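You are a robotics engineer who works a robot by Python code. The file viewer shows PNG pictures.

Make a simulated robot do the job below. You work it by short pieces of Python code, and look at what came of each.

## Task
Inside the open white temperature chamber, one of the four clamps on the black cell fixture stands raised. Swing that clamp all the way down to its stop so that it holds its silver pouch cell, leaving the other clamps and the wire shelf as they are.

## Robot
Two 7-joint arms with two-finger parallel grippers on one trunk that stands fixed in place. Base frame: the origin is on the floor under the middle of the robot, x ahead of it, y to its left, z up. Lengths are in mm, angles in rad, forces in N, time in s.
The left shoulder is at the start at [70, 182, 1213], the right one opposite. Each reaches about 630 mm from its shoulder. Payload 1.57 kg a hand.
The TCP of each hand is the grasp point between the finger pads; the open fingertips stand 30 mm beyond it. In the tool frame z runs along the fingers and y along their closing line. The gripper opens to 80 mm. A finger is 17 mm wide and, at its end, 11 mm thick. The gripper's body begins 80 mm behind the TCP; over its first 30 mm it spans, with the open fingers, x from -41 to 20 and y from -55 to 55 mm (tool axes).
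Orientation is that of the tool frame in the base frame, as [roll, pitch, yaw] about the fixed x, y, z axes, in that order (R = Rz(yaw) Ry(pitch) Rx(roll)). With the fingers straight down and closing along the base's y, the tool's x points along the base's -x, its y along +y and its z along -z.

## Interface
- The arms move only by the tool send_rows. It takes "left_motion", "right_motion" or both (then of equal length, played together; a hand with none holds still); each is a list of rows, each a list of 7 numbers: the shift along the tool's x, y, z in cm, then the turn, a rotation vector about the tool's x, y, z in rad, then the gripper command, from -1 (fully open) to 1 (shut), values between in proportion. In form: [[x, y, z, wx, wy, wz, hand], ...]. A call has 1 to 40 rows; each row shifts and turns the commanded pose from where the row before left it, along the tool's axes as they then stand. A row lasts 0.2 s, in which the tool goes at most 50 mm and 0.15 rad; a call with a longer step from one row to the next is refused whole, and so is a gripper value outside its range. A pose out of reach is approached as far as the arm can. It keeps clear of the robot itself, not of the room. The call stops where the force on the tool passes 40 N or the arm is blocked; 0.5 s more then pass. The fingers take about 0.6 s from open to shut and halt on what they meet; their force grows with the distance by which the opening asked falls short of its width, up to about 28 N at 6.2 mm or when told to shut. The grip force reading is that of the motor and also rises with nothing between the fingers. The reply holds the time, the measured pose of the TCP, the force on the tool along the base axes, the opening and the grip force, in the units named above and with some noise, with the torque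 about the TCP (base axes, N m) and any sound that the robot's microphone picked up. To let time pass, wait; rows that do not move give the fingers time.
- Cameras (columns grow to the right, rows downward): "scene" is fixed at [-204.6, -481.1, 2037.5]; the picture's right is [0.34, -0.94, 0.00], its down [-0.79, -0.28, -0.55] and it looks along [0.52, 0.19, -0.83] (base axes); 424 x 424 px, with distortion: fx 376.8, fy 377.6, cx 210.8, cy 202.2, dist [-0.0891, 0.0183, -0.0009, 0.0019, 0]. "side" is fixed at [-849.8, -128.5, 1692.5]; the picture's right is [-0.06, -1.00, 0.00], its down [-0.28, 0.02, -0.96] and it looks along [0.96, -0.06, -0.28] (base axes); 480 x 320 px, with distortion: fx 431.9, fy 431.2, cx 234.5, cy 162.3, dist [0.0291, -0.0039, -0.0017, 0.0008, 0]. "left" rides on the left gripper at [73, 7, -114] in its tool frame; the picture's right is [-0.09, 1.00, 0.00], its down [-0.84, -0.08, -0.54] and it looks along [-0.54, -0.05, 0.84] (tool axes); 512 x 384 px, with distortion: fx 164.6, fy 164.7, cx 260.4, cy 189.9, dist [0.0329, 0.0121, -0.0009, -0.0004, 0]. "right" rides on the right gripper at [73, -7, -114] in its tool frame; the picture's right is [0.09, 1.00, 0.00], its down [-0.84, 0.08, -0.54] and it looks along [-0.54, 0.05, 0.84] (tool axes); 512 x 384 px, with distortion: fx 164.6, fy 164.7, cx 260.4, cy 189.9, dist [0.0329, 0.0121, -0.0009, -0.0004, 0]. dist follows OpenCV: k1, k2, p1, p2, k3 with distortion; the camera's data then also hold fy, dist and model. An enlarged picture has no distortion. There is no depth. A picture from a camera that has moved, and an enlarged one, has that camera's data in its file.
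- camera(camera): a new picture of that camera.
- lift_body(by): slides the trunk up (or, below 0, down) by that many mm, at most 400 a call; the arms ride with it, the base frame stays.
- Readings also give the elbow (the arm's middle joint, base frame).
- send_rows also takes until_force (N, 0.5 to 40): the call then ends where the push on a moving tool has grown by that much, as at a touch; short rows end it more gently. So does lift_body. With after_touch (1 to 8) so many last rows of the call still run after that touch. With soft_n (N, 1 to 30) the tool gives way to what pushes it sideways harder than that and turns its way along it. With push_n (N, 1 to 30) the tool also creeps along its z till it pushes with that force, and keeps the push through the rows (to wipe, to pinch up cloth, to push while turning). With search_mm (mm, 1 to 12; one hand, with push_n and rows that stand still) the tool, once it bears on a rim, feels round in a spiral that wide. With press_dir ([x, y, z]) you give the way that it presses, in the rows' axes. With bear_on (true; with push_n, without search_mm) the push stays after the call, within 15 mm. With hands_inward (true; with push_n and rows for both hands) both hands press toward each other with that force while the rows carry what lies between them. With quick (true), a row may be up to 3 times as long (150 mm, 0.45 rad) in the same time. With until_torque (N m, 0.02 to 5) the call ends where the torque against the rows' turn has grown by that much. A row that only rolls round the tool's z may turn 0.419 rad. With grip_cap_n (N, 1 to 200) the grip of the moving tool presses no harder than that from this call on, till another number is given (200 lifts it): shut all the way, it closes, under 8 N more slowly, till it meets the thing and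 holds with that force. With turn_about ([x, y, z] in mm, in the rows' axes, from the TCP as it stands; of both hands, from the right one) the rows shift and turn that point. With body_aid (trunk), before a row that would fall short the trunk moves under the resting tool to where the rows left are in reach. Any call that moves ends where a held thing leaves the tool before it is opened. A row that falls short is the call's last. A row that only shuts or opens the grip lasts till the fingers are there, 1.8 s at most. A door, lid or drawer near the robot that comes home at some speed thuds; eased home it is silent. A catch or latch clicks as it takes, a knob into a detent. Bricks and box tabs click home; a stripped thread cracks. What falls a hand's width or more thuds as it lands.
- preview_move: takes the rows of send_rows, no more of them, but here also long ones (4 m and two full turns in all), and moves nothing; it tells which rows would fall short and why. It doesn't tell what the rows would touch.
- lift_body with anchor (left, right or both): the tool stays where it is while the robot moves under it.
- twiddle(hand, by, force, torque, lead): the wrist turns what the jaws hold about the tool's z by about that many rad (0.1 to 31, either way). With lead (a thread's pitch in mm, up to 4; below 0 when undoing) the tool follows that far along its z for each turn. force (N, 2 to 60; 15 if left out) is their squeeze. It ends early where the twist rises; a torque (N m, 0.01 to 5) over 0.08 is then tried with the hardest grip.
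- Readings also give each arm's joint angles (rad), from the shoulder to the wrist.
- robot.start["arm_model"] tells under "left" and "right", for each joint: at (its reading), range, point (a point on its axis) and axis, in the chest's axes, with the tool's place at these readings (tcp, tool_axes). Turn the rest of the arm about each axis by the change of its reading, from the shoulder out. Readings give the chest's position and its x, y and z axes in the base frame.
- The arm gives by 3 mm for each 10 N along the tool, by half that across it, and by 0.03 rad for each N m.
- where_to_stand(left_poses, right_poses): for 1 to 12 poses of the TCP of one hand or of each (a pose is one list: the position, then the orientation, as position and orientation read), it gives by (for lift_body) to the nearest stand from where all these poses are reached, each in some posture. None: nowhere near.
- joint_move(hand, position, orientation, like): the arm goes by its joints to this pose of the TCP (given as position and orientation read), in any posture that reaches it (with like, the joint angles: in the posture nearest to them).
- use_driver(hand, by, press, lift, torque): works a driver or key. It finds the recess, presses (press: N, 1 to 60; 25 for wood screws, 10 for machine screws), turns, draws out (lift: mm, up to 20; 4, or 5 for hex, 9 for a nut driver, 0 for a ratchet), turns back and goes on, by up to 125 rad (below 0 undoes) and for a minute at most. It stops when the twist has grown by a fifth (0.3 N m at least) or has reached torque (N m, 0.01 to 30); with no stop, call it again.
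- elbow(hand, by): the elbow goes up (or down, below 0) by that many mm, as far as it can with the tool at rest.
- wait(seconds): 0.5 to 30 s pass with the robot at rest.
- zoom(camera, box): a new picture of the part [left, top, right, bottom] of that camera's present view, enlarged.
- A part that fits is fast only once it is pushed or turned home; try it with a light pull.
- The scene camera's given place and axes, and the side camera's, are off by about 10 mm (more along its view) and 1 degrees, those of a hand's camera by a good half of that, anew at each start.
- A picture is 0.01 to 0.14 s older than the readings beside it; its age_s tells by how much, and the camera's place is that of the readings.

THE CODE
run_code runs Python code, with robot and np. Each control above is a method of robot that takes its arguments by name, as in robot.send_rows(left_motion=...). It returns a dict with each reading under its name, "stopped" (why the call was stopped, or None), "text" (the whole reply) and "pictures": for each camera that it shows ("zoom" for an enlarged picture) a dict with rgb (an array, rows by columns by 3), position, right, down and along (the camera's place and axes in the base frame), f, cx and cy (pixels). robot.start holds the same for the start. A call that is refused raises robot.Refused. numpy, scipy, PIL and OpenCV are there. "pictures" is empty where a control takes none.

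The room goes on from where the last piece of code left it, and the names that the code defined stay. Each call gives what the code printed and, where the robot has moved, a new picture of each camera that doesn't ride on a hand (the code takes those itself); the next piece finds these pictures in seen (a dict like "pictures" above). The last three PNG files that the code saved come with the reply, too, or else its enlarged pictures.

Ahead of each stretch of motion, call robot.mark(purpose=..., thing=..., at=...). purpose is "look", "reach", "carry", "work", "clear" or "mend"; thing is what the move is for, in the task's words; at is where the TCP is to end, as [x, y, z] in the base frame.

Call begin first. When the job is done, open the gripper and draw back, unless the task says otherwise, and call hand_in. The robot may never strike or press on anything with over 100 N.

Request:
begin()

```text
The code runs in /workdir/runs/start0.
clock: 0.0
left_position: [337.8, 180.6, 1296.9]
left_orientation: [-3.141, 0.002, -3.139]
left_contact_force: [0.0, 0.9, -0.4]
left_wrist_torque: [0.03, -0.02, 0.01]
left_gripper_width: 80.0
left_grasp_force: 0.0
left_joint angles: [2.744, 0.311, -2.424, 0.946, -0.543, 2.011, -2.768]
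left_elbow: [168.6, 234.6, 1401.5]
right_position: [75.3, -390.6, 1295.9]
right_orientation: [3.141, -0.001, 3.139]
right_contact_force: [0.1, -0.4, -0.4]
right_wrist_torque: [0.0, 0.0, -0.02]
right_gripper_width: 79.8
right_grasp_force: 0.0
right_joint angles: [2.62, 0.19, 0.829, 1.316, 0.557, 2.009, 0.972]
right_elbow: [161.3, -237.1, 1404.8]
trunk travel left (down, up): [-850.0, 90.0]
chest position: [2.6, -1.2, 1213.4]
chest axes: [[1.0, 0.0, -0.0014], [0.0, 1.0, 0.0008], [0.0014, -0.0008, 1.0]]
at 0 s; pictures: scene, side
```

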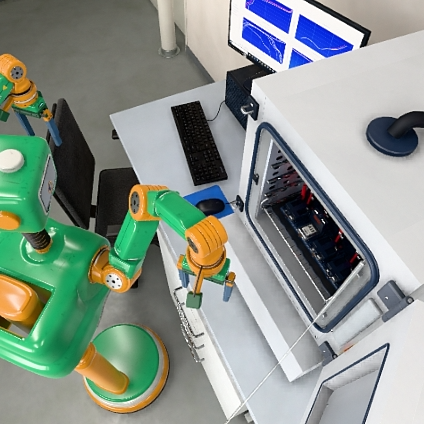

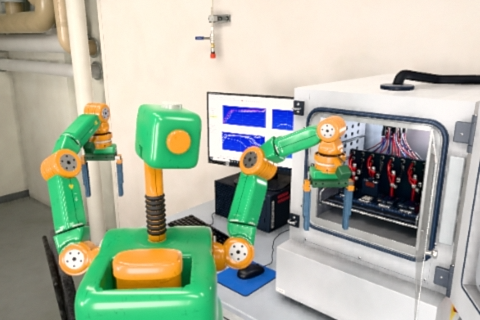

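```python
from PIL import Image
import json
print(robot.start.keys())
print(robot.start['arm_model'])
def sv(p,name,scale=1):
    im=Image.fromarray(p['rgb'])
    if scale!=1: im=im.resize((int(im.width*scale),int(im.height*scale)),Image.LANCZOS)
    im.save(name)
r1=robot.zoom(camera='side',box=[330,115,440,235]); r2=robot.zoom(camera='scene',box=[255,165,375,305])
r3=robot.camera(camera='right')
for r in (r1,r2,r3):
    print(r['text'])
    for k,p in r['pictures'].items(): print(k,{a:(b if a!='rgb' else b.shape) for a,b in p.items()})
sv(r1['pictures']['zoom'],'a.png');sv(r2['pictures']['zoom'],'b.png');sv(r3['pictures']['right'],'c.png',2)
```

```text
dict_keys(['stopped', 'text', 'clock', 'left_position', 'left_orientation', 'left_contact_force', 'left_wrist_torque', 'left_gripper_width', 'left_grasp_force', 'left_joint angles', 'left_elbow', 'right_position', 'right_orientation', 'right_contact_force', 'right_wrist_torque', 'right_gripper_width', 'right_grasp_force', 'right_joint angles', 'right_elbow', 'trunk travel left (down, up)', 'chest position', 'chest axes', 'pictures', 'arm_model'])
{'left': {'at': [2.74383, 0.31154, -2.42444, 0.94544, -0.54297, 2.00975, -2.76827], 'range': [[-1.15192, 2.96706], [-0.40143, 2.56563], [-2.56563, 2.56563], [0.03491, 2.51327], [-2.86234, 2.86234], [-2.00713, 2.00713], [-3.00197, 3.00197]], 'point': [[68.4, 130.8, -0.2], [68.4, 183.0, -0.3], [92.4, 203.1, 57.3], [165.9, 236.1, 189.1], [216.8, 228.7, 234.1], [332.2, 183.8, 292.9], [332.4, 183.7, 237.9]], 'axis': [[0.0, -1.0, 0.0008], [-0.9224, 0.0003, 0.3861], [-0.3676, -0.3072, -0.8778], [0.5171, 0.717, -0.4674], [-0.8419, 0.3275, -0.4289], [0.3629, 0.9318, -0.0008], [-0.0038, 0.0023, 1.0]], 'slides': [False, False, False, False, False, False, False], 'tcp': [333.0, 183.4, 82.9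], 'tool_axes': [[-1.0, -0.002, -0.0037], [-0.002, 1.0, -0.0023], [0.0038, -0.0023, -1.0]]}, 'right': {'at': [2.61904, 0.18989, 0.82833, 1.31563, 0.55693, 2.00957, 0.97197], 'range': [[-1.15192, 2.96706], [-0.40143, 2.56563], [-2.56563, 2.56563], [0.03491, 2.51327], [-2.86234, 2.86234], [-2.00713, 2.00713], [-3.00197, 3.00197]], 'point': [[68.4, -128.8, 0.0], [68.4, -181.1, 0.0], [100.4, -193.4, 55.8], [160.5, -238.3, 190.9], [141.8, -286.5, 235.5], [71.8, -389.0, 293.8], [71.9, -389.0, 238.8]], 'axis': [[0.0, -1.0, 0.0008], [0.8672, -0.0004, -0.498], [0.489, -0.188, 0.8518], [0.5754, -0.6644, -0.477], [-0.511, -0.7474, 0.4246], [0.826, -0.5637, 0.0019], [0.0016, -0.0009, -1.0]], 'slides': [False, False, False, False, False, False, False], 'tcp': [72.1, -389.2, 83.8], 'tool_axes': [[-1.0, 0.0, -0.0016], [0.0, 1.0, -0.0009], [0.0016, -0.0009, -1.0]]}}
2.67 times; it has an f, cx and cy of its own
zoom {'position': array([-849.8, -128.5, 1692.5]), 'right': array([-0.0592, -0.9982,  0.    ]), 'down': array([-0.282 ,  0.0167, -0.9593]), 'along': array([ 0.9576, -0.0568, -0.2825]), 'f': 1151.8, 'cx': -159.1, 'cy': 125.9, 'age_s': 0.072, 'rgb': (320, 480, 3)}
2.97 times; it has an f, cx and cy of its own
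zoom {'position': array([-204.6, -481.1, 2037.5]), 'right': array([ 0.3356, -0.942 ,  0.    ]), 'down': array([-0.7858, -0.2799, -0.5515]), 'along': array([ 0.5196,  0.1851, -0.8342]), 'f': 1120.4, 'cx': -103.2, 'cy': 111.7, 'age_s': 0.073, 'rgb': (424, 424, 3)}
taken
right {'position': array([   2.9, -398.3, 1410.7]), 'right': array([-0.0906,  0.9959,  0.0011]), 'down': array([0.8376, 0.0756, 0.5411]), 'along': array([ 0.5388,  0.05  , -0.841 ]), 'f': 164.6, 'cx': 260.4, 'cy': 189.9, 'fy': 164.7, 'dist': array([ 0.0329,  0.0121, -0.0009, -0.0004,  0.    ]), 'model': 'radial', 'age_s': 0.04, 'rgb': (384, 512, 3)}
at 0 s; pictures: a.png, b.png, c.png
```

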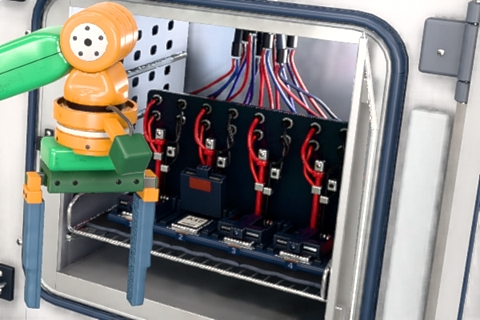

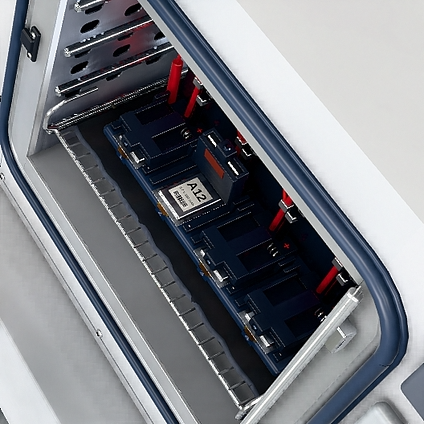

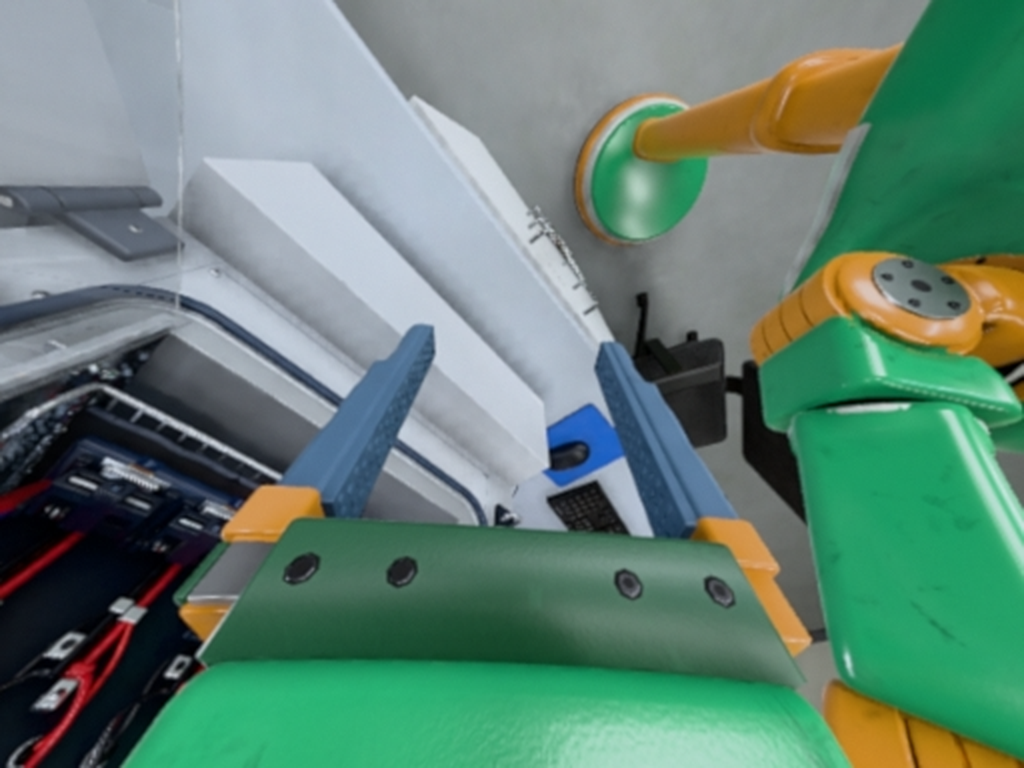

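```python
Z={}
Z['side1']=robot.zoom(camera='side',box=[345,170,425,224])['pictures']['zoom']
Z['sc1']=robot.zoom(camera='scene',box=[280,195,350,265])['pictures']['zoom']
Z['sc2']=robot.zoom(camera='scene',box=[200,100,424,424])['pictures']['zoom']
for k,p in Z.items(): print(k,{a:(b if a!='rgb' else b.shape) for a,b in p.items()})
sv(Z['side1'],'a.png',2);sv(Z['sc1'],'b.png',2);sv(Z['sc2'],'c.png',2)
```

```text
side1 {'position': array([-849.8, -128.5, 1692.5]), 'right': array([-0.0592, -0.9982,  0.    ]), 'down': array([-0.282 ,  0.0167, -0.9593]), 'along': array([ 0.9576, -0.0568, -0.2825]), 'f': 2561.8, 'cx': -648.3, 'cy': -46.2, 'age_s': 0.072, 'rgb': (320, 480, 3)}
sc1 {'position': array([-204.6, -481.1, 2037.5]), 'right': array([ 0.3356, -0.942 ,  0.    ]), 'down': array([-0.7858, -0.2799, -0.5515]), 'along': array([ 0.5196,  0.1851, -0.8342]), 'f': 2230.9, 'cx': -410.8, 'cy': 45.0, 'age_s': 0.073, 'rgb': (424, 424, 3)}
sc2 {'position': array([-204.6, -481.1, 2037.5]), 'right': array([ 0.3356, -0.942 ,  0.    ]), 'down': array([-0.7858, -0.2799, -0.5515]), 'along': array([ 0.5196,  0.1851, -0.8342]), 'f': 470.3, 'cx': 128.1, 'cy': 131.2, 'age_s': 0.073, 'rgb': (424, 424, 3)}
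at 0 s; pictures: a.png, b.png, c.png
```

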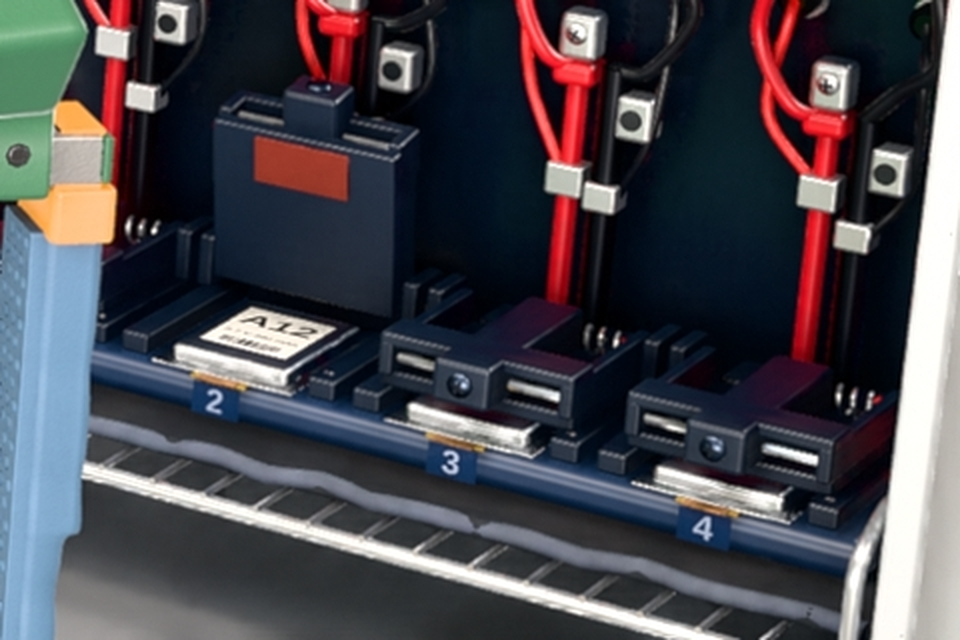

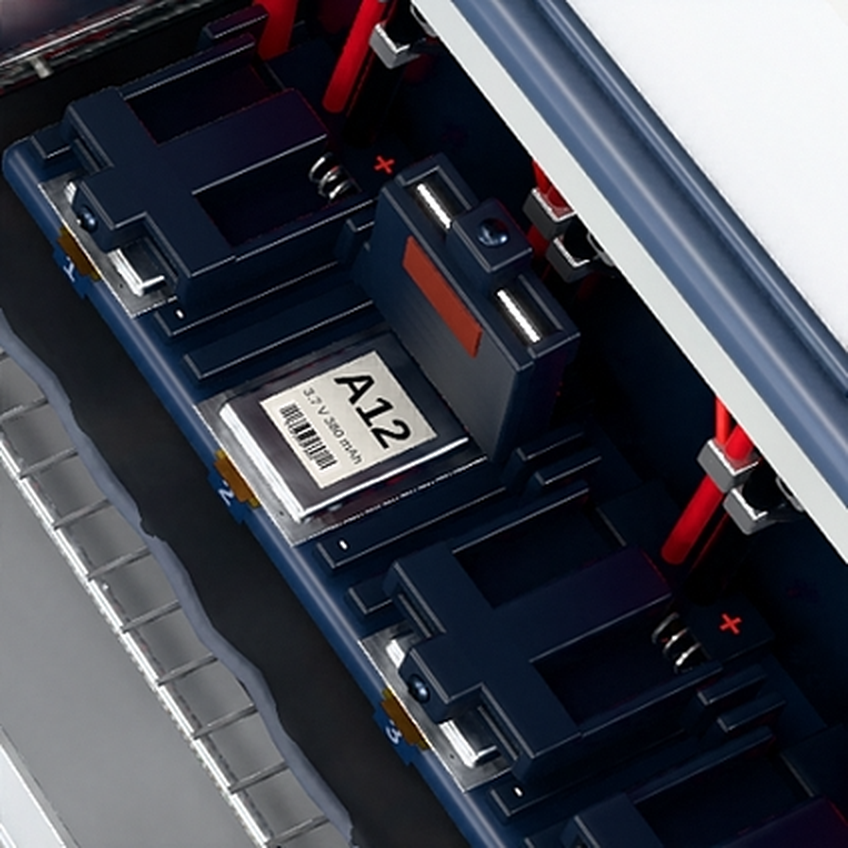

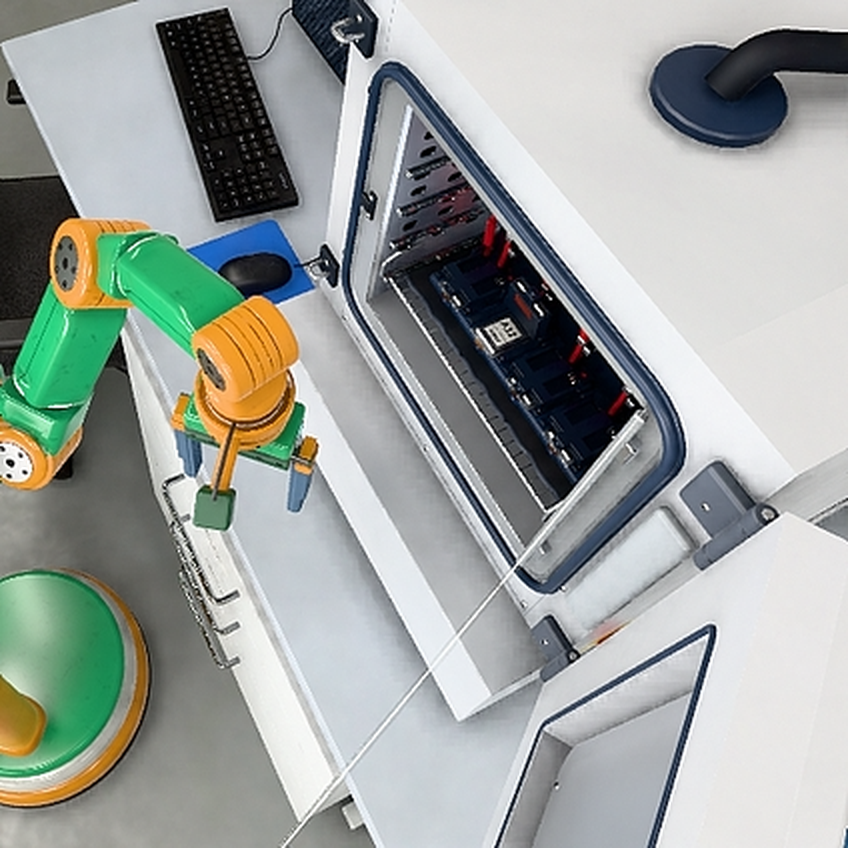

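```python
np.set_printoptions(precision=3,suppress=True,linewidth=160)
import cv2
def ray(p,uv,s=1):
    u=(uv[0]+.5)/s-.5; v=(uv[1]+.5)/s-.5
    if 'dist' in p:
        K=np.array([[p['f'],0,p['cx']],[0,p.get('fy',p['f']),p['cy']],[0,0,1]])
        x,y=cv2.undistortPointsIter(np.array([[[u,v]]],float),K,np.array(p['dist']),None,None,(3,100,1e-9))[0,0]
    else:
        x=(u-p['cx'])/p['f'];y=(v-p['cy'])/p['f']
    d=p['along']+x*p['right']+y*p['down']
    return np.array(p['position']),d/np.linalg.norm(d)
def tri(*rays):
    A=np.zeros((3,3));b=np.zeros(3)
    for o,d in rays:
        M=np.eye(3)-np.outer(d,d);A+=M;b+=M@o
    X=np.linalg.solve(A,b)
    return X,[round(float(np.linalg.norm(np.cross(X-o,d))),1) for o,d in rays]
def proj(p,X,s=1):
    X=np.atleast_2d(X)-p['position']
    x=X@p['right']/(X@p['along']);y=X@p['down']/(X@p['along'])
    if 'dist' in p:
        k1,k2,p1,p2,k3=p['dist'];r2=x*x+y*y;g=1+k1*r2+k2*r2*r2
        x,y=x*g+2*p1*x*y+p2*(r2+2*x*x),y*g+p1*(r2+2*y*y)+2*p2*x*y
    return (np.c_[x*p['f']+p['cx'],y*p.get('fy',p['f'])+p['cy']]+.5)*s-.5
M={'screw2':((320,88),(492,233)),'screw3':((459,384),(420,688)),'lab2':((215,402),(227,493)),'lab3':((451,461),(392,733)),
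'padTL':((255,137),(411,236)),'padTR':((348,155),(483,335)),'padBR':((347,201),(474,357)),'padBL':((255,180),(403,264)),
'AFL':((250,306),(376,351)),'AFR':((337,326),(438,436)),'ANR':((285,360),(323,489)),'ANL':((201,340),(261,402)),
'c2frontTL':((215,122),(381,190)),'c2frontTR':((396,160),(522,372)),'c2backTR':((418,128),(578,334)),'c2frontBR':((393,316),(497,464)),
'spring3':((603,338),(680,642)),'c3topR':((575,376),(553,745))}
P={}
for k,(a,b) in M.items():
    P[k],e=tri(ray(Z['side1'],a,2),ray(Z['sc1'],b,2));print(k,P[k],e)
Z['side2']=robot.zoom(camera='side',box=[260,80,480,320])['pictures']['zoom']
Z['side3']=robot.zoom(camera='side',box=[290,100,470,220])['pictures']['zoom']
Z['side4']=robot.zoom(camera='side',box=[290,170,470,290])['pictures']['zoom']
sv(Z['side2'],'a.png',2);sv(Z['side3'],'b.png',2);sv(Z['side4'],'c.png',2)
```

```text
screw2 [ 300.312 -577.002 1304.452] [10.3, 10.3]
screw3 [ 227.345 -587.804 1256.182] [9.5, 9.5]
lab2 [ 267.609 -545.664 1237.217] [10.2, 10.2]
lab3 [ 226.059 -587.004 1237.733] [9.7, 9.7]
padTL [ 303.653 -563.608 1291.147] [10.1, 10.1]
padTR [ 285.869 -580.405 1291.984] [9.5, 9.5]
padBR [ 288.236 -581.632 1279.628] [10.0, 10.0]
padBL [ 304.294 -564.629 1279.921] [10.3, 10.3]
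AFL [ 304.291 -566.471 1247.107] [10.1, 10.1]
AFR [ 288.649 -582.183 1247.417] [10.1, 10.1]
ANR [ 269.502 -562.718 1246.591] [10.0, 10.0]
ANL [ 284.871 -547.251 1246.399] [10.4, 10.4]
c2frontTL [ 310.959 -555.996 1292.795] [10.3, 10.3]
c2frontTR [ 279.469 -589.173 1292.804] [9.9, 9.9]
c2backTR [ 288.096 -597.229 1297.747] [10.0, 10.0]
c2frontBR [ 283.824 -593.899 1251.436] [10.0, 10.0]
spring3 [ 254.428 -633.339 1255.68 ] [9.3, 9.3]
c3topR [ 222.581 -613.195 1259.124] [9.1, 9.1]
at 0 s; pictures: a.png, b.png, c.png
```

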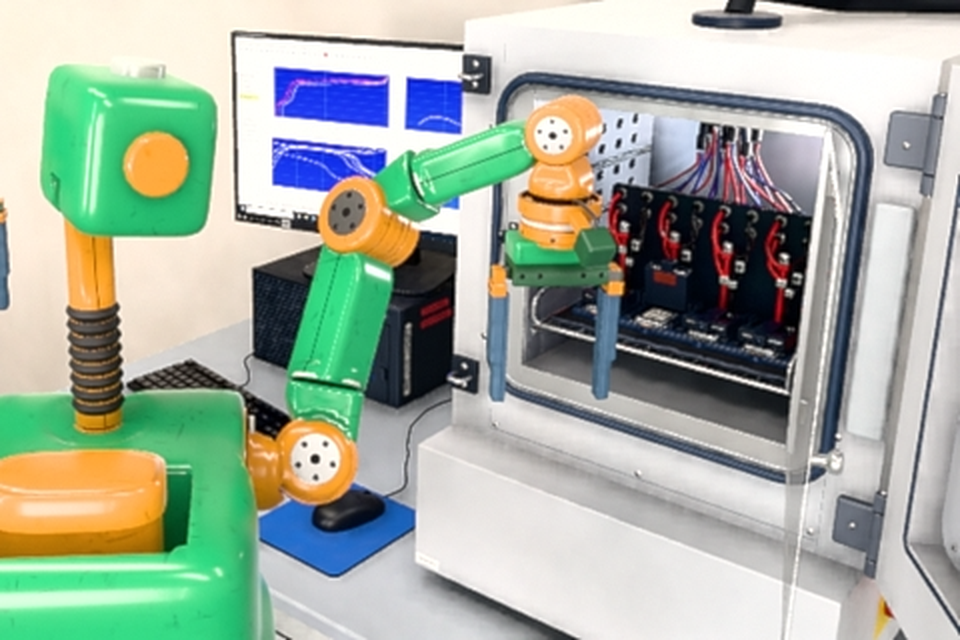

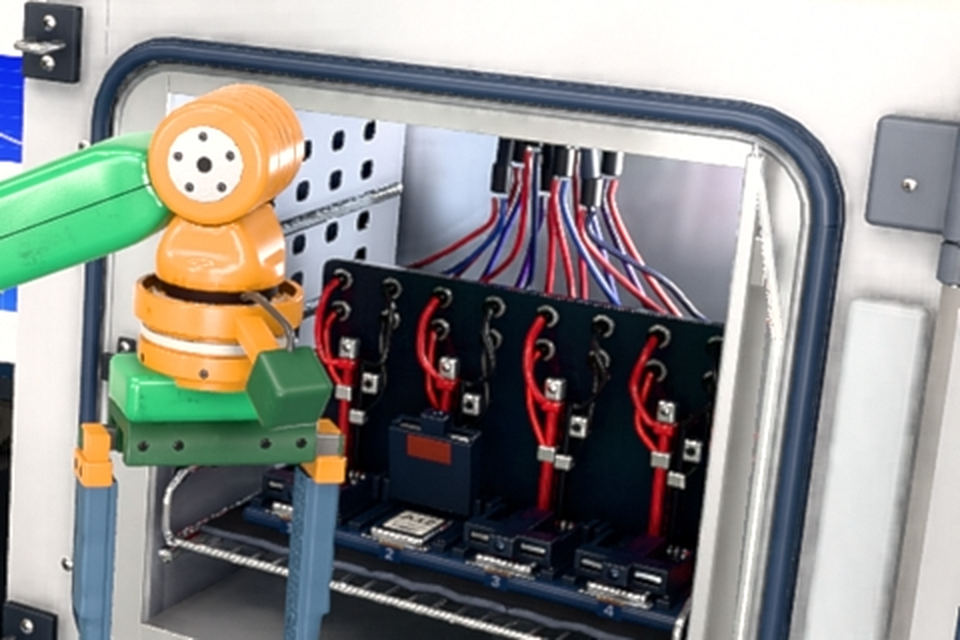

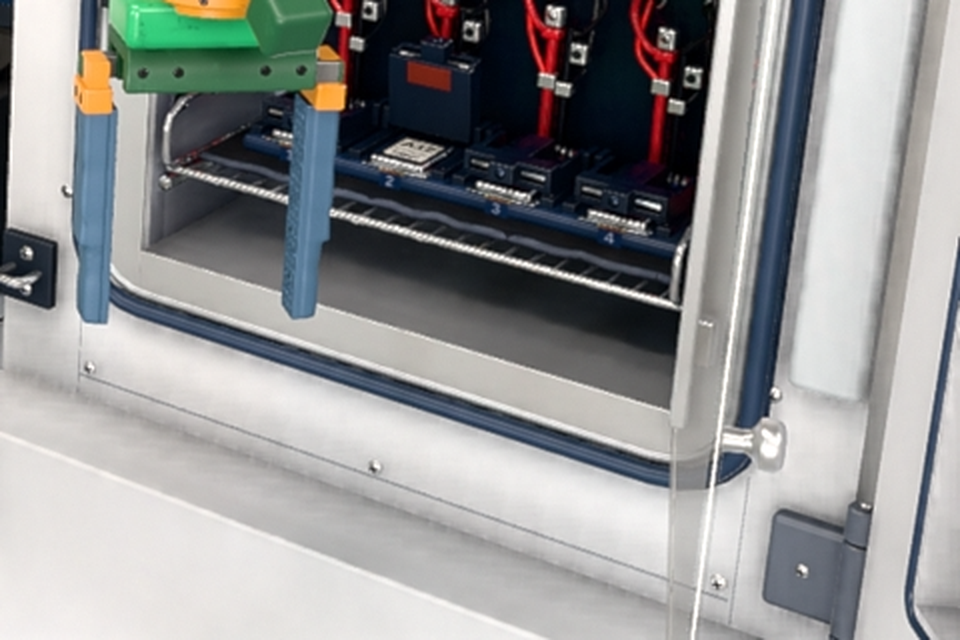

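```python
Z['scR']=robot.zoom(camera='scene',box=[165,235,245,315])['pictures']['zoom']
Z['scL']=robot.zoom(camera='scene',box=[0,75,80,155])['pictures']['zoom']
Z['sideL']=robot.zoom(camera='side',box=[55,135,160,205])['pictures']['zoom']
from scipy.spatial.transform import Rotation as Rot
from PIL import ImageDraw
def pose(r,h='right'):
    return np.array(r[h+'_position']),Rot.from_euler('xyz',r[h+'_orientation']).as_matrix()
def ov(p,pts,name,s=2,lines=None):
    im=Image.fromarray(p['rgb']);im=im.resize((im.width*s,im.height*s),Image.LANCZOS);d=ImageDraw.Draw(im)
    if len(pts):
        for u,v in proj(p,np.array(pts),s): d.ellipse([u-2,v-2,u+2,v+2],fill=(255,0,255))
    for L in (lines or []):
        d.line([tuple(x) for x in proj(p,np.array(L),s)],fill=(0,255,0))
    im.save(name)
tips={}
for h in('left','right'):
    p0,R0=pose(robot.start,h)
    tips[h]=[p0+R0@np.array([x,sg*y,30]) for sg in(-1,1) for x in(-8.5,8.5) for y in(40,51)]
ov(Z['scR'],tips['right'],'a.png');ov(Z['scL'],tips['left'],'b.png');ov(Z['sideL'],tips['left'],'c.png')
print(proj(Z['scR'],tips['right'],2));print(proj(Z['scL'],tips['left'],2));print(proj(Z['sideL'],tips['left'],2));print(proj(Z['side4'],tips['right'],2))
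```

```text
[[728.218 565.627]
 [779.81  583.235]
 [702.368 641.968]
 [754.469 659.97 ]
 [360.771 440.218]
 [311.29  423.331]
 [331.382 513.785]
 [281.435 496.528]]
[[731.732 658.863]
 [765.522 668.37 ]
 [699.665 700.883]
 [733.68  710.554]
 [489.881 590.811]
 [457.152 581.601]
 [456.234 631.67 ]
 [423.295 622.305]]
[[566.422 487.578]
 [601.603 486.83 ]
 [555.664 506.141]
 [591.313 505.374]
 [309.459 493.042]
 [273.974 493.796]
 [295.259 511.749]
 [259.297 512.523]]
[[260.51  274.135]
 [284.7   273.574]
 [271.517 290.027]
 [296.088 289.448]
 [ 83.734 278.234]
 [ 59.31  278.8  ]
 [ 91.94  294.261]
 [ 67.127 294.846]]
at 0 s; pictures: a.png, b.png, c.png
```

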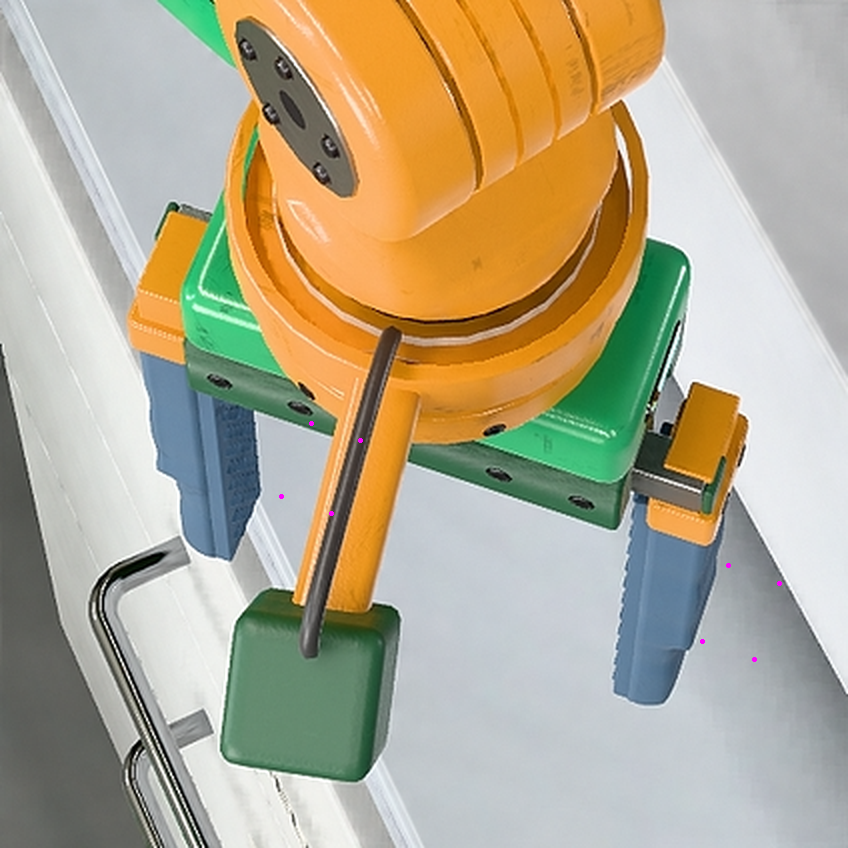

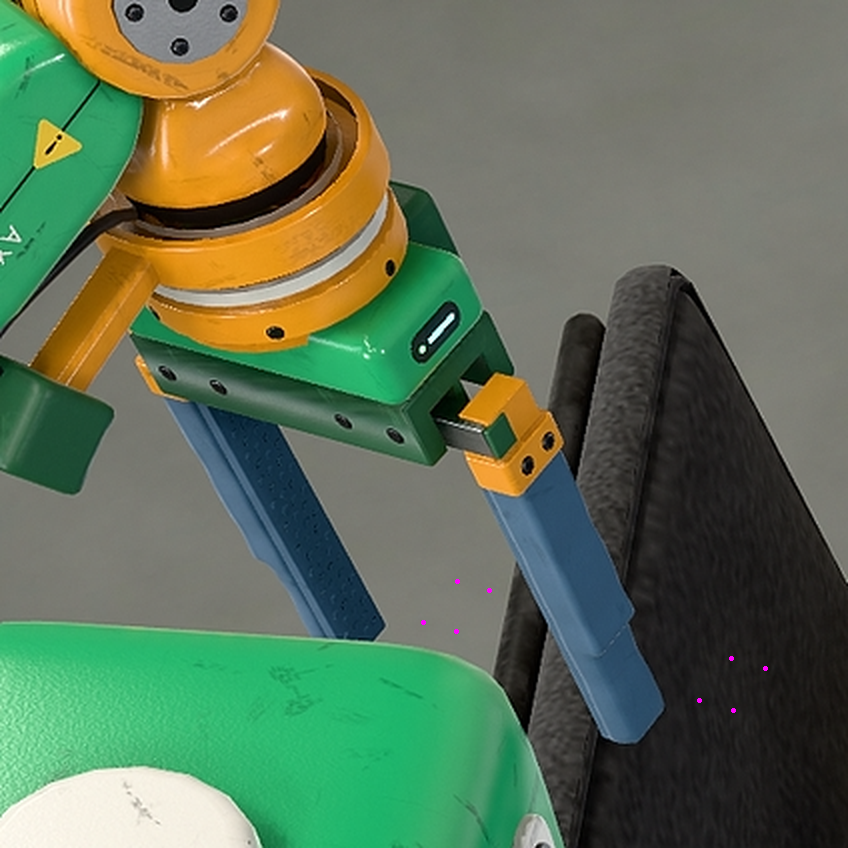

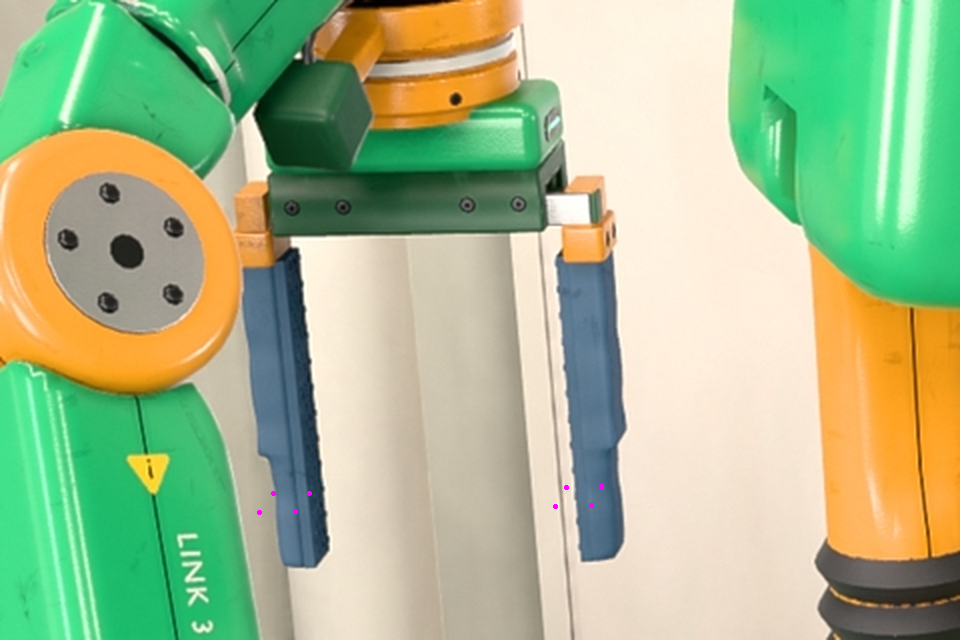

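```python
H0=r3['pictures']['right']
Z['h0a']=robot.zoom(camera='right',box=[0,170,160,290])['pictures']['zoom']
Z['h0b']=robot.zoom(camera='right',box=[0,40,200,190])['pictures']['zoom']
L0=robot.camera(camera='left')['pictures']['left']
sv(Z['h0a'],'a.png',2);sv(Z['h0b'],'b.png',2);sv(L0,'c.png',2)
```

```text
at 0 s; pictures: a.png, b.png, c.png
```

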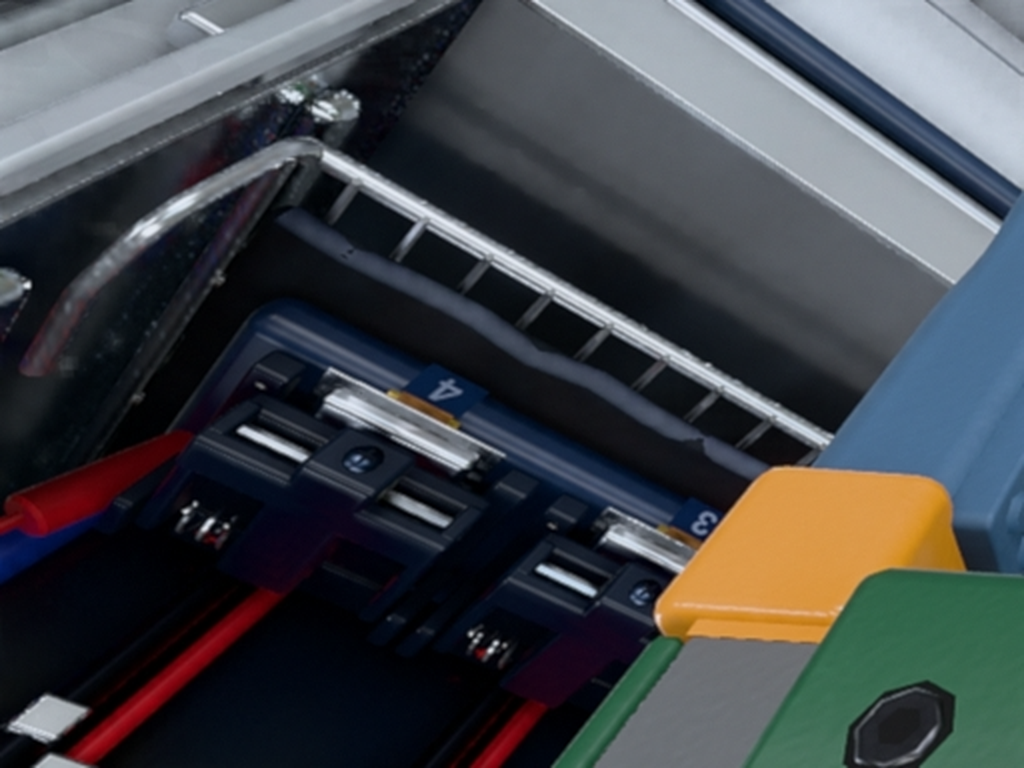

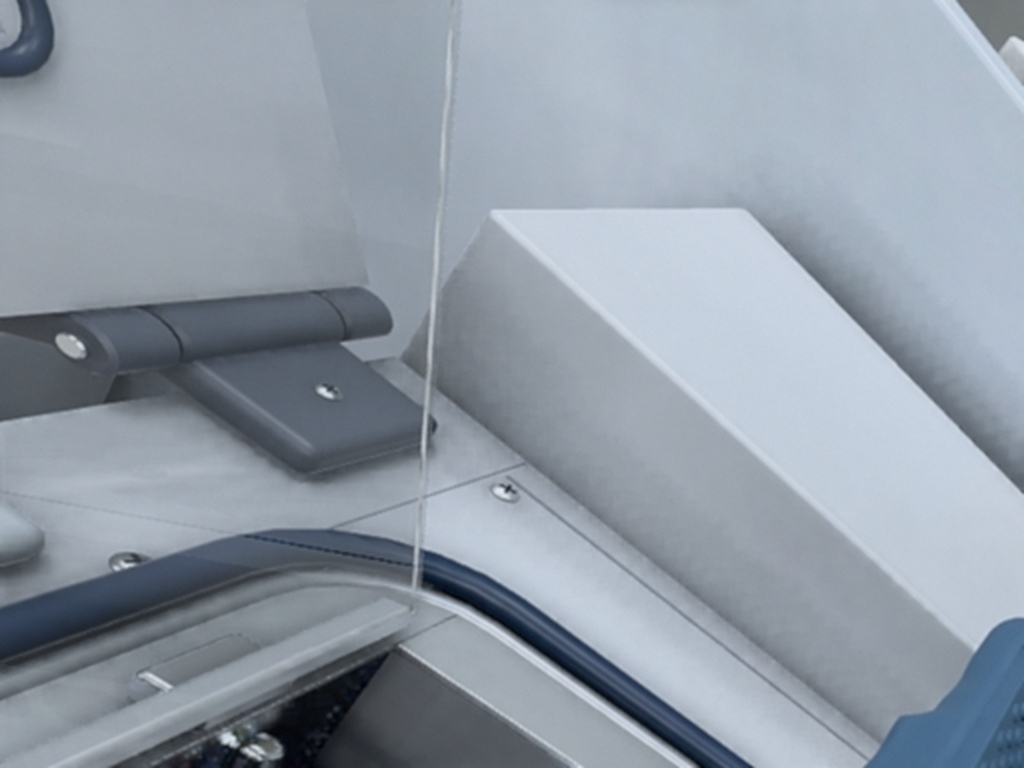

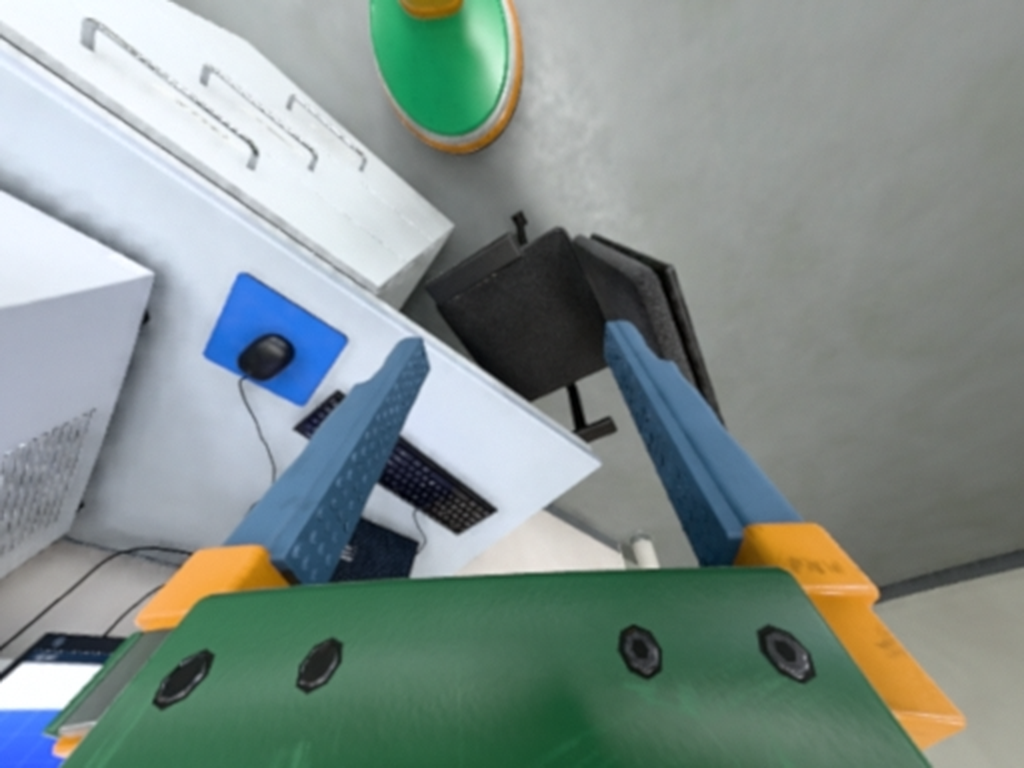

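```python
from scipy.optimize import least_squares
Z['H0']=H0;Z['L0']=L0
CAM={k:('side' if k.startswith('side') else 'scene' if k.startswith('sc') else 'left' if k=='L0' else 'right') for k in Z}
POSE={k:{h:pose(robot.start,h) for h in('left','right')} for k in Z}
W={k:[('side1',a),('sc1',b)] for k,(a,b) in M.items() if k not in('c3topR',)}
W['lab3'].append(('h0a',(703,524)));W['screw3'].append(('h0a',(645,594)));W['spring3'].append(('h0a',(490,645)))
W['screw4']=[('side1',(712,447)),('h0a',(363,460))];W['lab4']=[('side1',(703,527)),('h0a',(446,389))]
W['chs']=[('side4',(717,582)),('h0b',(505,490)),('sc2',(524,604))]
W['hs']=[('side4',(802,571)),('h0b',(328,391)),('sc2',(546,643))]
W['hp']=[('side4',(864,506)),('h0b',(71,346)),('sc2',(573,656))]
W['basec']=[('side2',(840,603)),('h0b',(493,211)),('sc2',(461,720))]
W['hs2']=[('side3',(909,184)),('sc2',(707,506))]
W['chs2']=[('side4',(375,466)),('sc2',(425,448))]
# gripper features: (picture, hand, index) index 0..3 screws from +y to -y, 4:+y tip, 5:-y tip
G=[('scR','right',[(218,381),(299,408),(498,474),(581,501),(208,553),(640,701)]),
('scL','left',[(167,373),(218,387),(343,422),(395,436),None,(618,740)]),
('sideL','left',[(292,208),(343,207),(467,205),(518,204),(299,567),(598,560)]),
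('side4','right',[(143,73),(179,73),(265,71),(301,70),(93,322),(301,318)]),
('H0','right',[(719,591),(628,584),(402,572),(301,568),(611,342),(423,325)]),
('L0','left',[(787,654),(640,652),(320,665),(184,679),(619,321),(411,338)])]
CN=['scene','side','right','left']
def corr(k,x):
    p=dict(Z[k]);c=CAM[k];i=CN.index(c);t=x[6*i:6*i+3];w=x[6*i+3:6*i+6]
    if c in('left','right'):
        R=POSE[k][c][1];t=R@t;w=R@w
    Rw=Rot.from_rotvec(w).as_matrix()
    p['position']=p['position']+t
    for a in('right','down','along'):p[a]=Rw@p[a]
    return p
def ba(verbose=True):
    names=list(W)
    x0=np.r_[np.zeros(24),[20,35,19,-88],np.concatenate([tri(*[ray(Z[k],uv,2) for k,uv in W[n]])[0] for n in names])]
    def res(x,show=False):
        C={k:corr(k,x) for k in Z};r=[]
        for i,c in enumerate(CN):
            st,sr=(10,.015) if i<2 else (4,.008)
            r+=list(x[6*i:6*i+3]/st)+list(x[6*i+3:6*i+6]/sr)
        xs,y1,y2,zs=x[24:28]
        r.append((xs-20)/2)
        F=np.array([[xs,y1,zs],[xs,y2,zs],[xs,-y2,zs],[xs,-y1,zs],[7.5,45,30],[7.5,-45,30]])
        for k,h,uvs in G:
            p0,R0=POSE[k][h]
            for j,uv in enumerate(uvs):
                if uv is None: continue
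                X=p0+R0@F[j];e=proj(C[k],X,2)[0]-uv
                pxmm=2*C[k]['f']/((X-C[k]['position'])@C[k]['along'])
                sg=np.hypot(1.5,pxmm*(1.0 if j>3 else (.6 if CAM[k]!=h else .2)))
                r+=list(e/sg)
                if show:print(k,j,e.round(1))
        for j,n in enumerate(names):
            X=x[28+3*j:31+3*j];es=[]
            for k,uv in W[n]:
                e=proj(C[k],X,2)[0]-uv;es.append(e.round(1))
                pxmm=2*C[k]['f']/((X-C[k]['position'])@C[k]['along'])
                r+=list(e/np.hypot(1.5,.4*pxmm))
            if show:print(n,X.round(1),*es)
        return np.array(r)
    s=least_squares(res,x0,loss='soft_l1',x_scale='jac')
    if verbose:res(s.x,True)
    print(s.x[:24].reshape(4,6),s.x[24:28])
    cov=np.linalg.inv(s.jac.T@s.jac);print('sd screw2',np.sqrt(np.diag(cov))[28:31])
    return s.x,{n:s.x[28+3*j:31+3*j] for j,n in enumerate(names)}
X,P=ba()
```

```text
scR 0 [ 0.5 -0. ]
scR 1 [ 0.3 -0. ]
scR 2 [-0.6  0. ]
scR 3 [-0.6  0.7]
scR 4 [3.8 1.1]
scR 5 [-6.1 -2.5]
scL 0 [-0.   0.7]
scL 1 [0.1 0.5]
scL 2 [-0.1 -0.7]
scL 3 [-0.  -0.7]
scL 5 [-1.  -0.9]
sideL 0 [-0.2  0.5]
sideL 1 [0.1 0.4]
sideL 2 [ 0.  -0.1]
sideL 3 [ 0.2 -0.2]
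sideL 4 [ 3.4 -0.3]
sideL 5 [-2.9 -0.8]
side4 0 [-0.4  0.4]
side4 1 [-0.5 -0.3]
side4 2 [ 0.2 -0.2]
side4 3 [-0.1  0. ]
side4 4 [5.  1.2]
side4 5 [ 0.3 -0.3]
H0 0 [ 0.3 -0.1]
H0 1 [-0.1 -0.2]
H0 2 [-0.1 -0.4]
H0 3 [-0.   0.7]
H0 4 [-1.6  0.2]
H0 5 [1.4 0.4]
L0 0 [-0.1 -0.3]
L0 1 [ 0.1 -0.3]
L0 2 [-0.   0.4]
L0 3 [0.1 0.3]
L0 4 [-1.7 -0.2]
L0 5 [ 2.  -0.7]
screw2 [ 319. -584. 1310.] [-1.1 -0.3] [0.9 0.8]
screw3 [ 246.8 -594.9 1260.5] [-0.2 -0.2] [-0.1 -0.6] [-0.4 -0.8]
lab2 [ 288.7 -553.  1240.9] [-0.4 -0.1] [0.3 0.3]
lab3 [ 246.1 -594.2 1241.8] [-0.8 -0.7] [0.6 0. ] [-0.1 -1. ]
padTL [ 323.1 -570.7 1296.4] [0.3 0.1] [-0.2 -0.2]
padTR [ 304.6 -587.5 1297.4] [2.2 0.4] [-1.5 -1.3]
padBR [ 307.6 -588.8 1284.7] [-0.2 -0.1] [0.2 0.2]
padBL [ 324.1 -571.8 1284.9] [-0.4 -0.1] [0.3 0.3]
AFL [ 325.2 -573.9 1251.5] [1.1 0.3] [-0.8 -0.8]
AFR [ 309.1 -589.6 1251.9] [-0.2 -0.1] [0.2 0.1]
ANR [ 290.  -570.  1250.7] [0.3 0.1] [-0.2 -0.2]
ANL [ 305.9 -554.6 1250.4] [-0.9 -0.3] [0.7 0.7]
c2frontTL [ 330.5 -563.1 1298. ] [-0.1 -0. ] [0.1 0.1]
c2frontTR [ 298.1 -596.2 1298.2] [-0.1 -0. ] [0.1 0.1]
c2backTR [ 306.5 -604.2 1303.4] [-0.6 -0.2] [0.5 0.5]
c2frontBR [ 303.9 -601.2 1256.1] [0. 0.] [-0. -0.]
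spring3 [ 273.2 -640.6 1260.6] [1.9 1. ] [-0.8  0.4] [0.7 2.7]
screw4 [ 205.2 -636.7 1260.2] [ 0. -0.] [ 0. -0.]
lab4 [ 204.3 -636.1 1241.1] [-0.3  0.6] [-0.3  0.3]
chs [ 111.6 -662.8 1100.6] [0.1 0.1] [-0.1  0.7] [-0.7  1.1]
hs [  76.2 -682.9 1126.5] [-0.   0.5] [-0.4  0.3] [-0.6 -0.3]
hp [  59.3 -697.9 1170.2] [ 1.1 -2.1] [ 1.  -0.5] [0.  0.4]
basec [  26.5 -650.2 1079.2] [-1.8  0.6] [-0.  -1.2] [ 27.3 -24.8]
hs2 [  74.9 -683.5 1486.7] [0.4 0. ] [-0.3 -0.3]
chs2 [ 237.6 -537.7 1099.8] [-0.8 -0.2] [1.1 1. ]
[[ 2.68  -5.994 -8.602 -0.007 -0.019 -0.009]
 [ 3.384  0.247 -0.447  0.005 -0.012  0.004]
 [ 2.93   3.203 -1.908  0.004 -0.002 -0.003]
 [-8.168  1.759  9.87   0.004  0.001 -0.002]] [ 19.355  33.542  18.361 -88.497]
sd screw2 [2.037 1.123 1.954]
at 0 s; pictures: none, as the robot has not moved
```

```python
W.pop('basec');X,P=ba(False)
C={k:corr(k,X) for k in Z}
l=P['lab2']-P['lab4'];l[2]=0;l/=np.linalg.norm(l);print(l,(P['chs2']-P['chs'])/np.linalg.norm(P['chs2']-P['chs']))
zz=np.array([0,0,1.]);n=np.cross(l,zz);O=np.r_[P['screw2'][:2],0];B=np.c_[n,l,zz]
def ch(x):return (np.array(x)-O)@B
def wd(c):return O+np.array(c)@B.T
for k in P:print(k,ch(P[k]).round(1))
def onpl(k,uv,ax,val,s=2):
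    o,d=ray(C[k],uv,s);o=ch(o);d=d@B
    return o+d*(val-o[ax])/d[ax]
df=ch(P['chs2'])[0]
for nm,k,uv in[('TL','side3',(168,92)),('TR','side3',(745,167)),('BL','side4',(142,250)),('BR','side4',(672,412)),('TL','sc2',(411,105)),('BL','sc2',(368,302)),('BR','h0b',(398,645)),('TRdoor','sc2',(643,412))]:
    print(nm,k,onpl(k,uv,0,df).round(0))
def T(*a):
    x,e=tri(*[ray(C[k],uv,2) for k,uv in a]);return ch(x).round(1),e
print('clip red3',T(('side1',(568,178)),('sc1',(727,462))))
print('clip blk3',T(('side1',(603,197)),('sc1',(755,505))))
print('red3 bottom',T(('side1',(558,303)),('sc1',(678,555))))
print('clip red1',T(('side1',(115,41)),('sc1',(395,45))))
print('TCP',ch(robot.start['right_position']),'shoulder',ch([70,-182,1213]),'elbow',ch(robot.start['right_elbow']))
Z['side5']=robot.zoom(camera='side',box=[350,145,430,199])['pictures']['zoom']
Z['sc3']=robot.zoom(camera='scene',box=[295,225,365,295])['pictures']['zoom']
for k in('side5','sc3'):
    CAM[k]='side' if k.startswith('side') else 'scene';POSE[k]=POSE['sc1'];C[k]=corr(k,X)
def gam(p,g=.55):
    q=dict(p);q['rgb']=(255*(p['rgb']/255.)**g).astype(np.uint8);return q
sv(gam(Z['side5']),'a.png',2);sv(gam(Z['sc3']),'b.png',2);sv(gam(Z['sc1']),'c.png',2)
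```

```text
[[ 4.267 -6.579 -8.104 -0.006 -0.017 -0.01 ]
 [ 3.119  0.766 -1.161  0.004 -0.013  0.004]
 [ 2.883  3.298 -1.781  0.004 -0.003 -0.002]
 [-8.277  1.764  9.925  0.004  0.002 -0.002]] [ 19.225  33.559  18.369 -88.419]
sd screw2 [1.981 1.094 1.945]
[0.709 0.705 0.   ] [ 0.706  0.708 -0.001]
screw2 [   0.     0.  1310.6]
screw3 [ -43.1  -58.7 1261.1]
lab2 [ -43.3    0.4 1241.6]
lab3 [ -44.1  -58.8 1242.4]
padTL [  -6.6   12.2 1297. ]
padTR [  -7.6  -12.6 1298. ]
padBR [  -4.7  -11.5 1285.4]
padBL [  -5.1   12.1 1285.6]
AFL [  -2.9   11.4 1252.3]
AFR [  -3.1  -11.  1252.6]
ANR [ -30.3  -10.7 1251.4]
ANL [ -30.1   11.4 1251.1]
c2frontTL [  -6.7   22.8 1298.6]
c2frontTR [  -6.1  -23.4 1298.8]
c2backTR [   5.5  -23.1 1304. ]
c2frontBR [   1.5  -22.9 1256.8]
spring3 [   7.8  -72.3 1261.3]
screw4 [ -42.3 -117.6 1260.6]
lab4 [ -43.3 -117.8 1241.5]
chs [ -89.6 -202.2 1101. ]
hs [-100.2 -241.5 1126.7]
hp [-101.6 -264.  1170.3]
hs2 [-100.5 -242.7 1486.9]
chs2 [ -90.4  -25.2 1100.7]
TL side3 [ -90.  122. 1484.]
TR side3 [ -90. -173. 1483.]
BL side4 [ -90.  122. 1183.]
BR side4 [ -90. -173. 1181.]
TL sc2 [ -90.  115. 1486.]
BL sc2 [ -90.  118. 1186.]
BR h0b [ -90. -173. 1181.]
TRdoor sc2 [ -90. -175. 1479.]
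clip red3 (array([  20. ,  -54.9, 1294.6]), [0.1, 0.1])
clip blk3 (array([  21. ,  -63.6, 1291.5]), [0.1, 0.1])
red3 bottom (array([  17.5,  -57. , 1263.8]), [0.4, 0.4])
clip red1 (array([   8.3,   51.8, 1308.4]), [5.8, 5.8])
TCP [-308.019  -35.965 1295.9  ] shoulder [-459.706  107.328 1213.   ] elbow [-356.264  133.241 1404.8  ]
at 0 s; pictures: a.png, b.png, c.png
```

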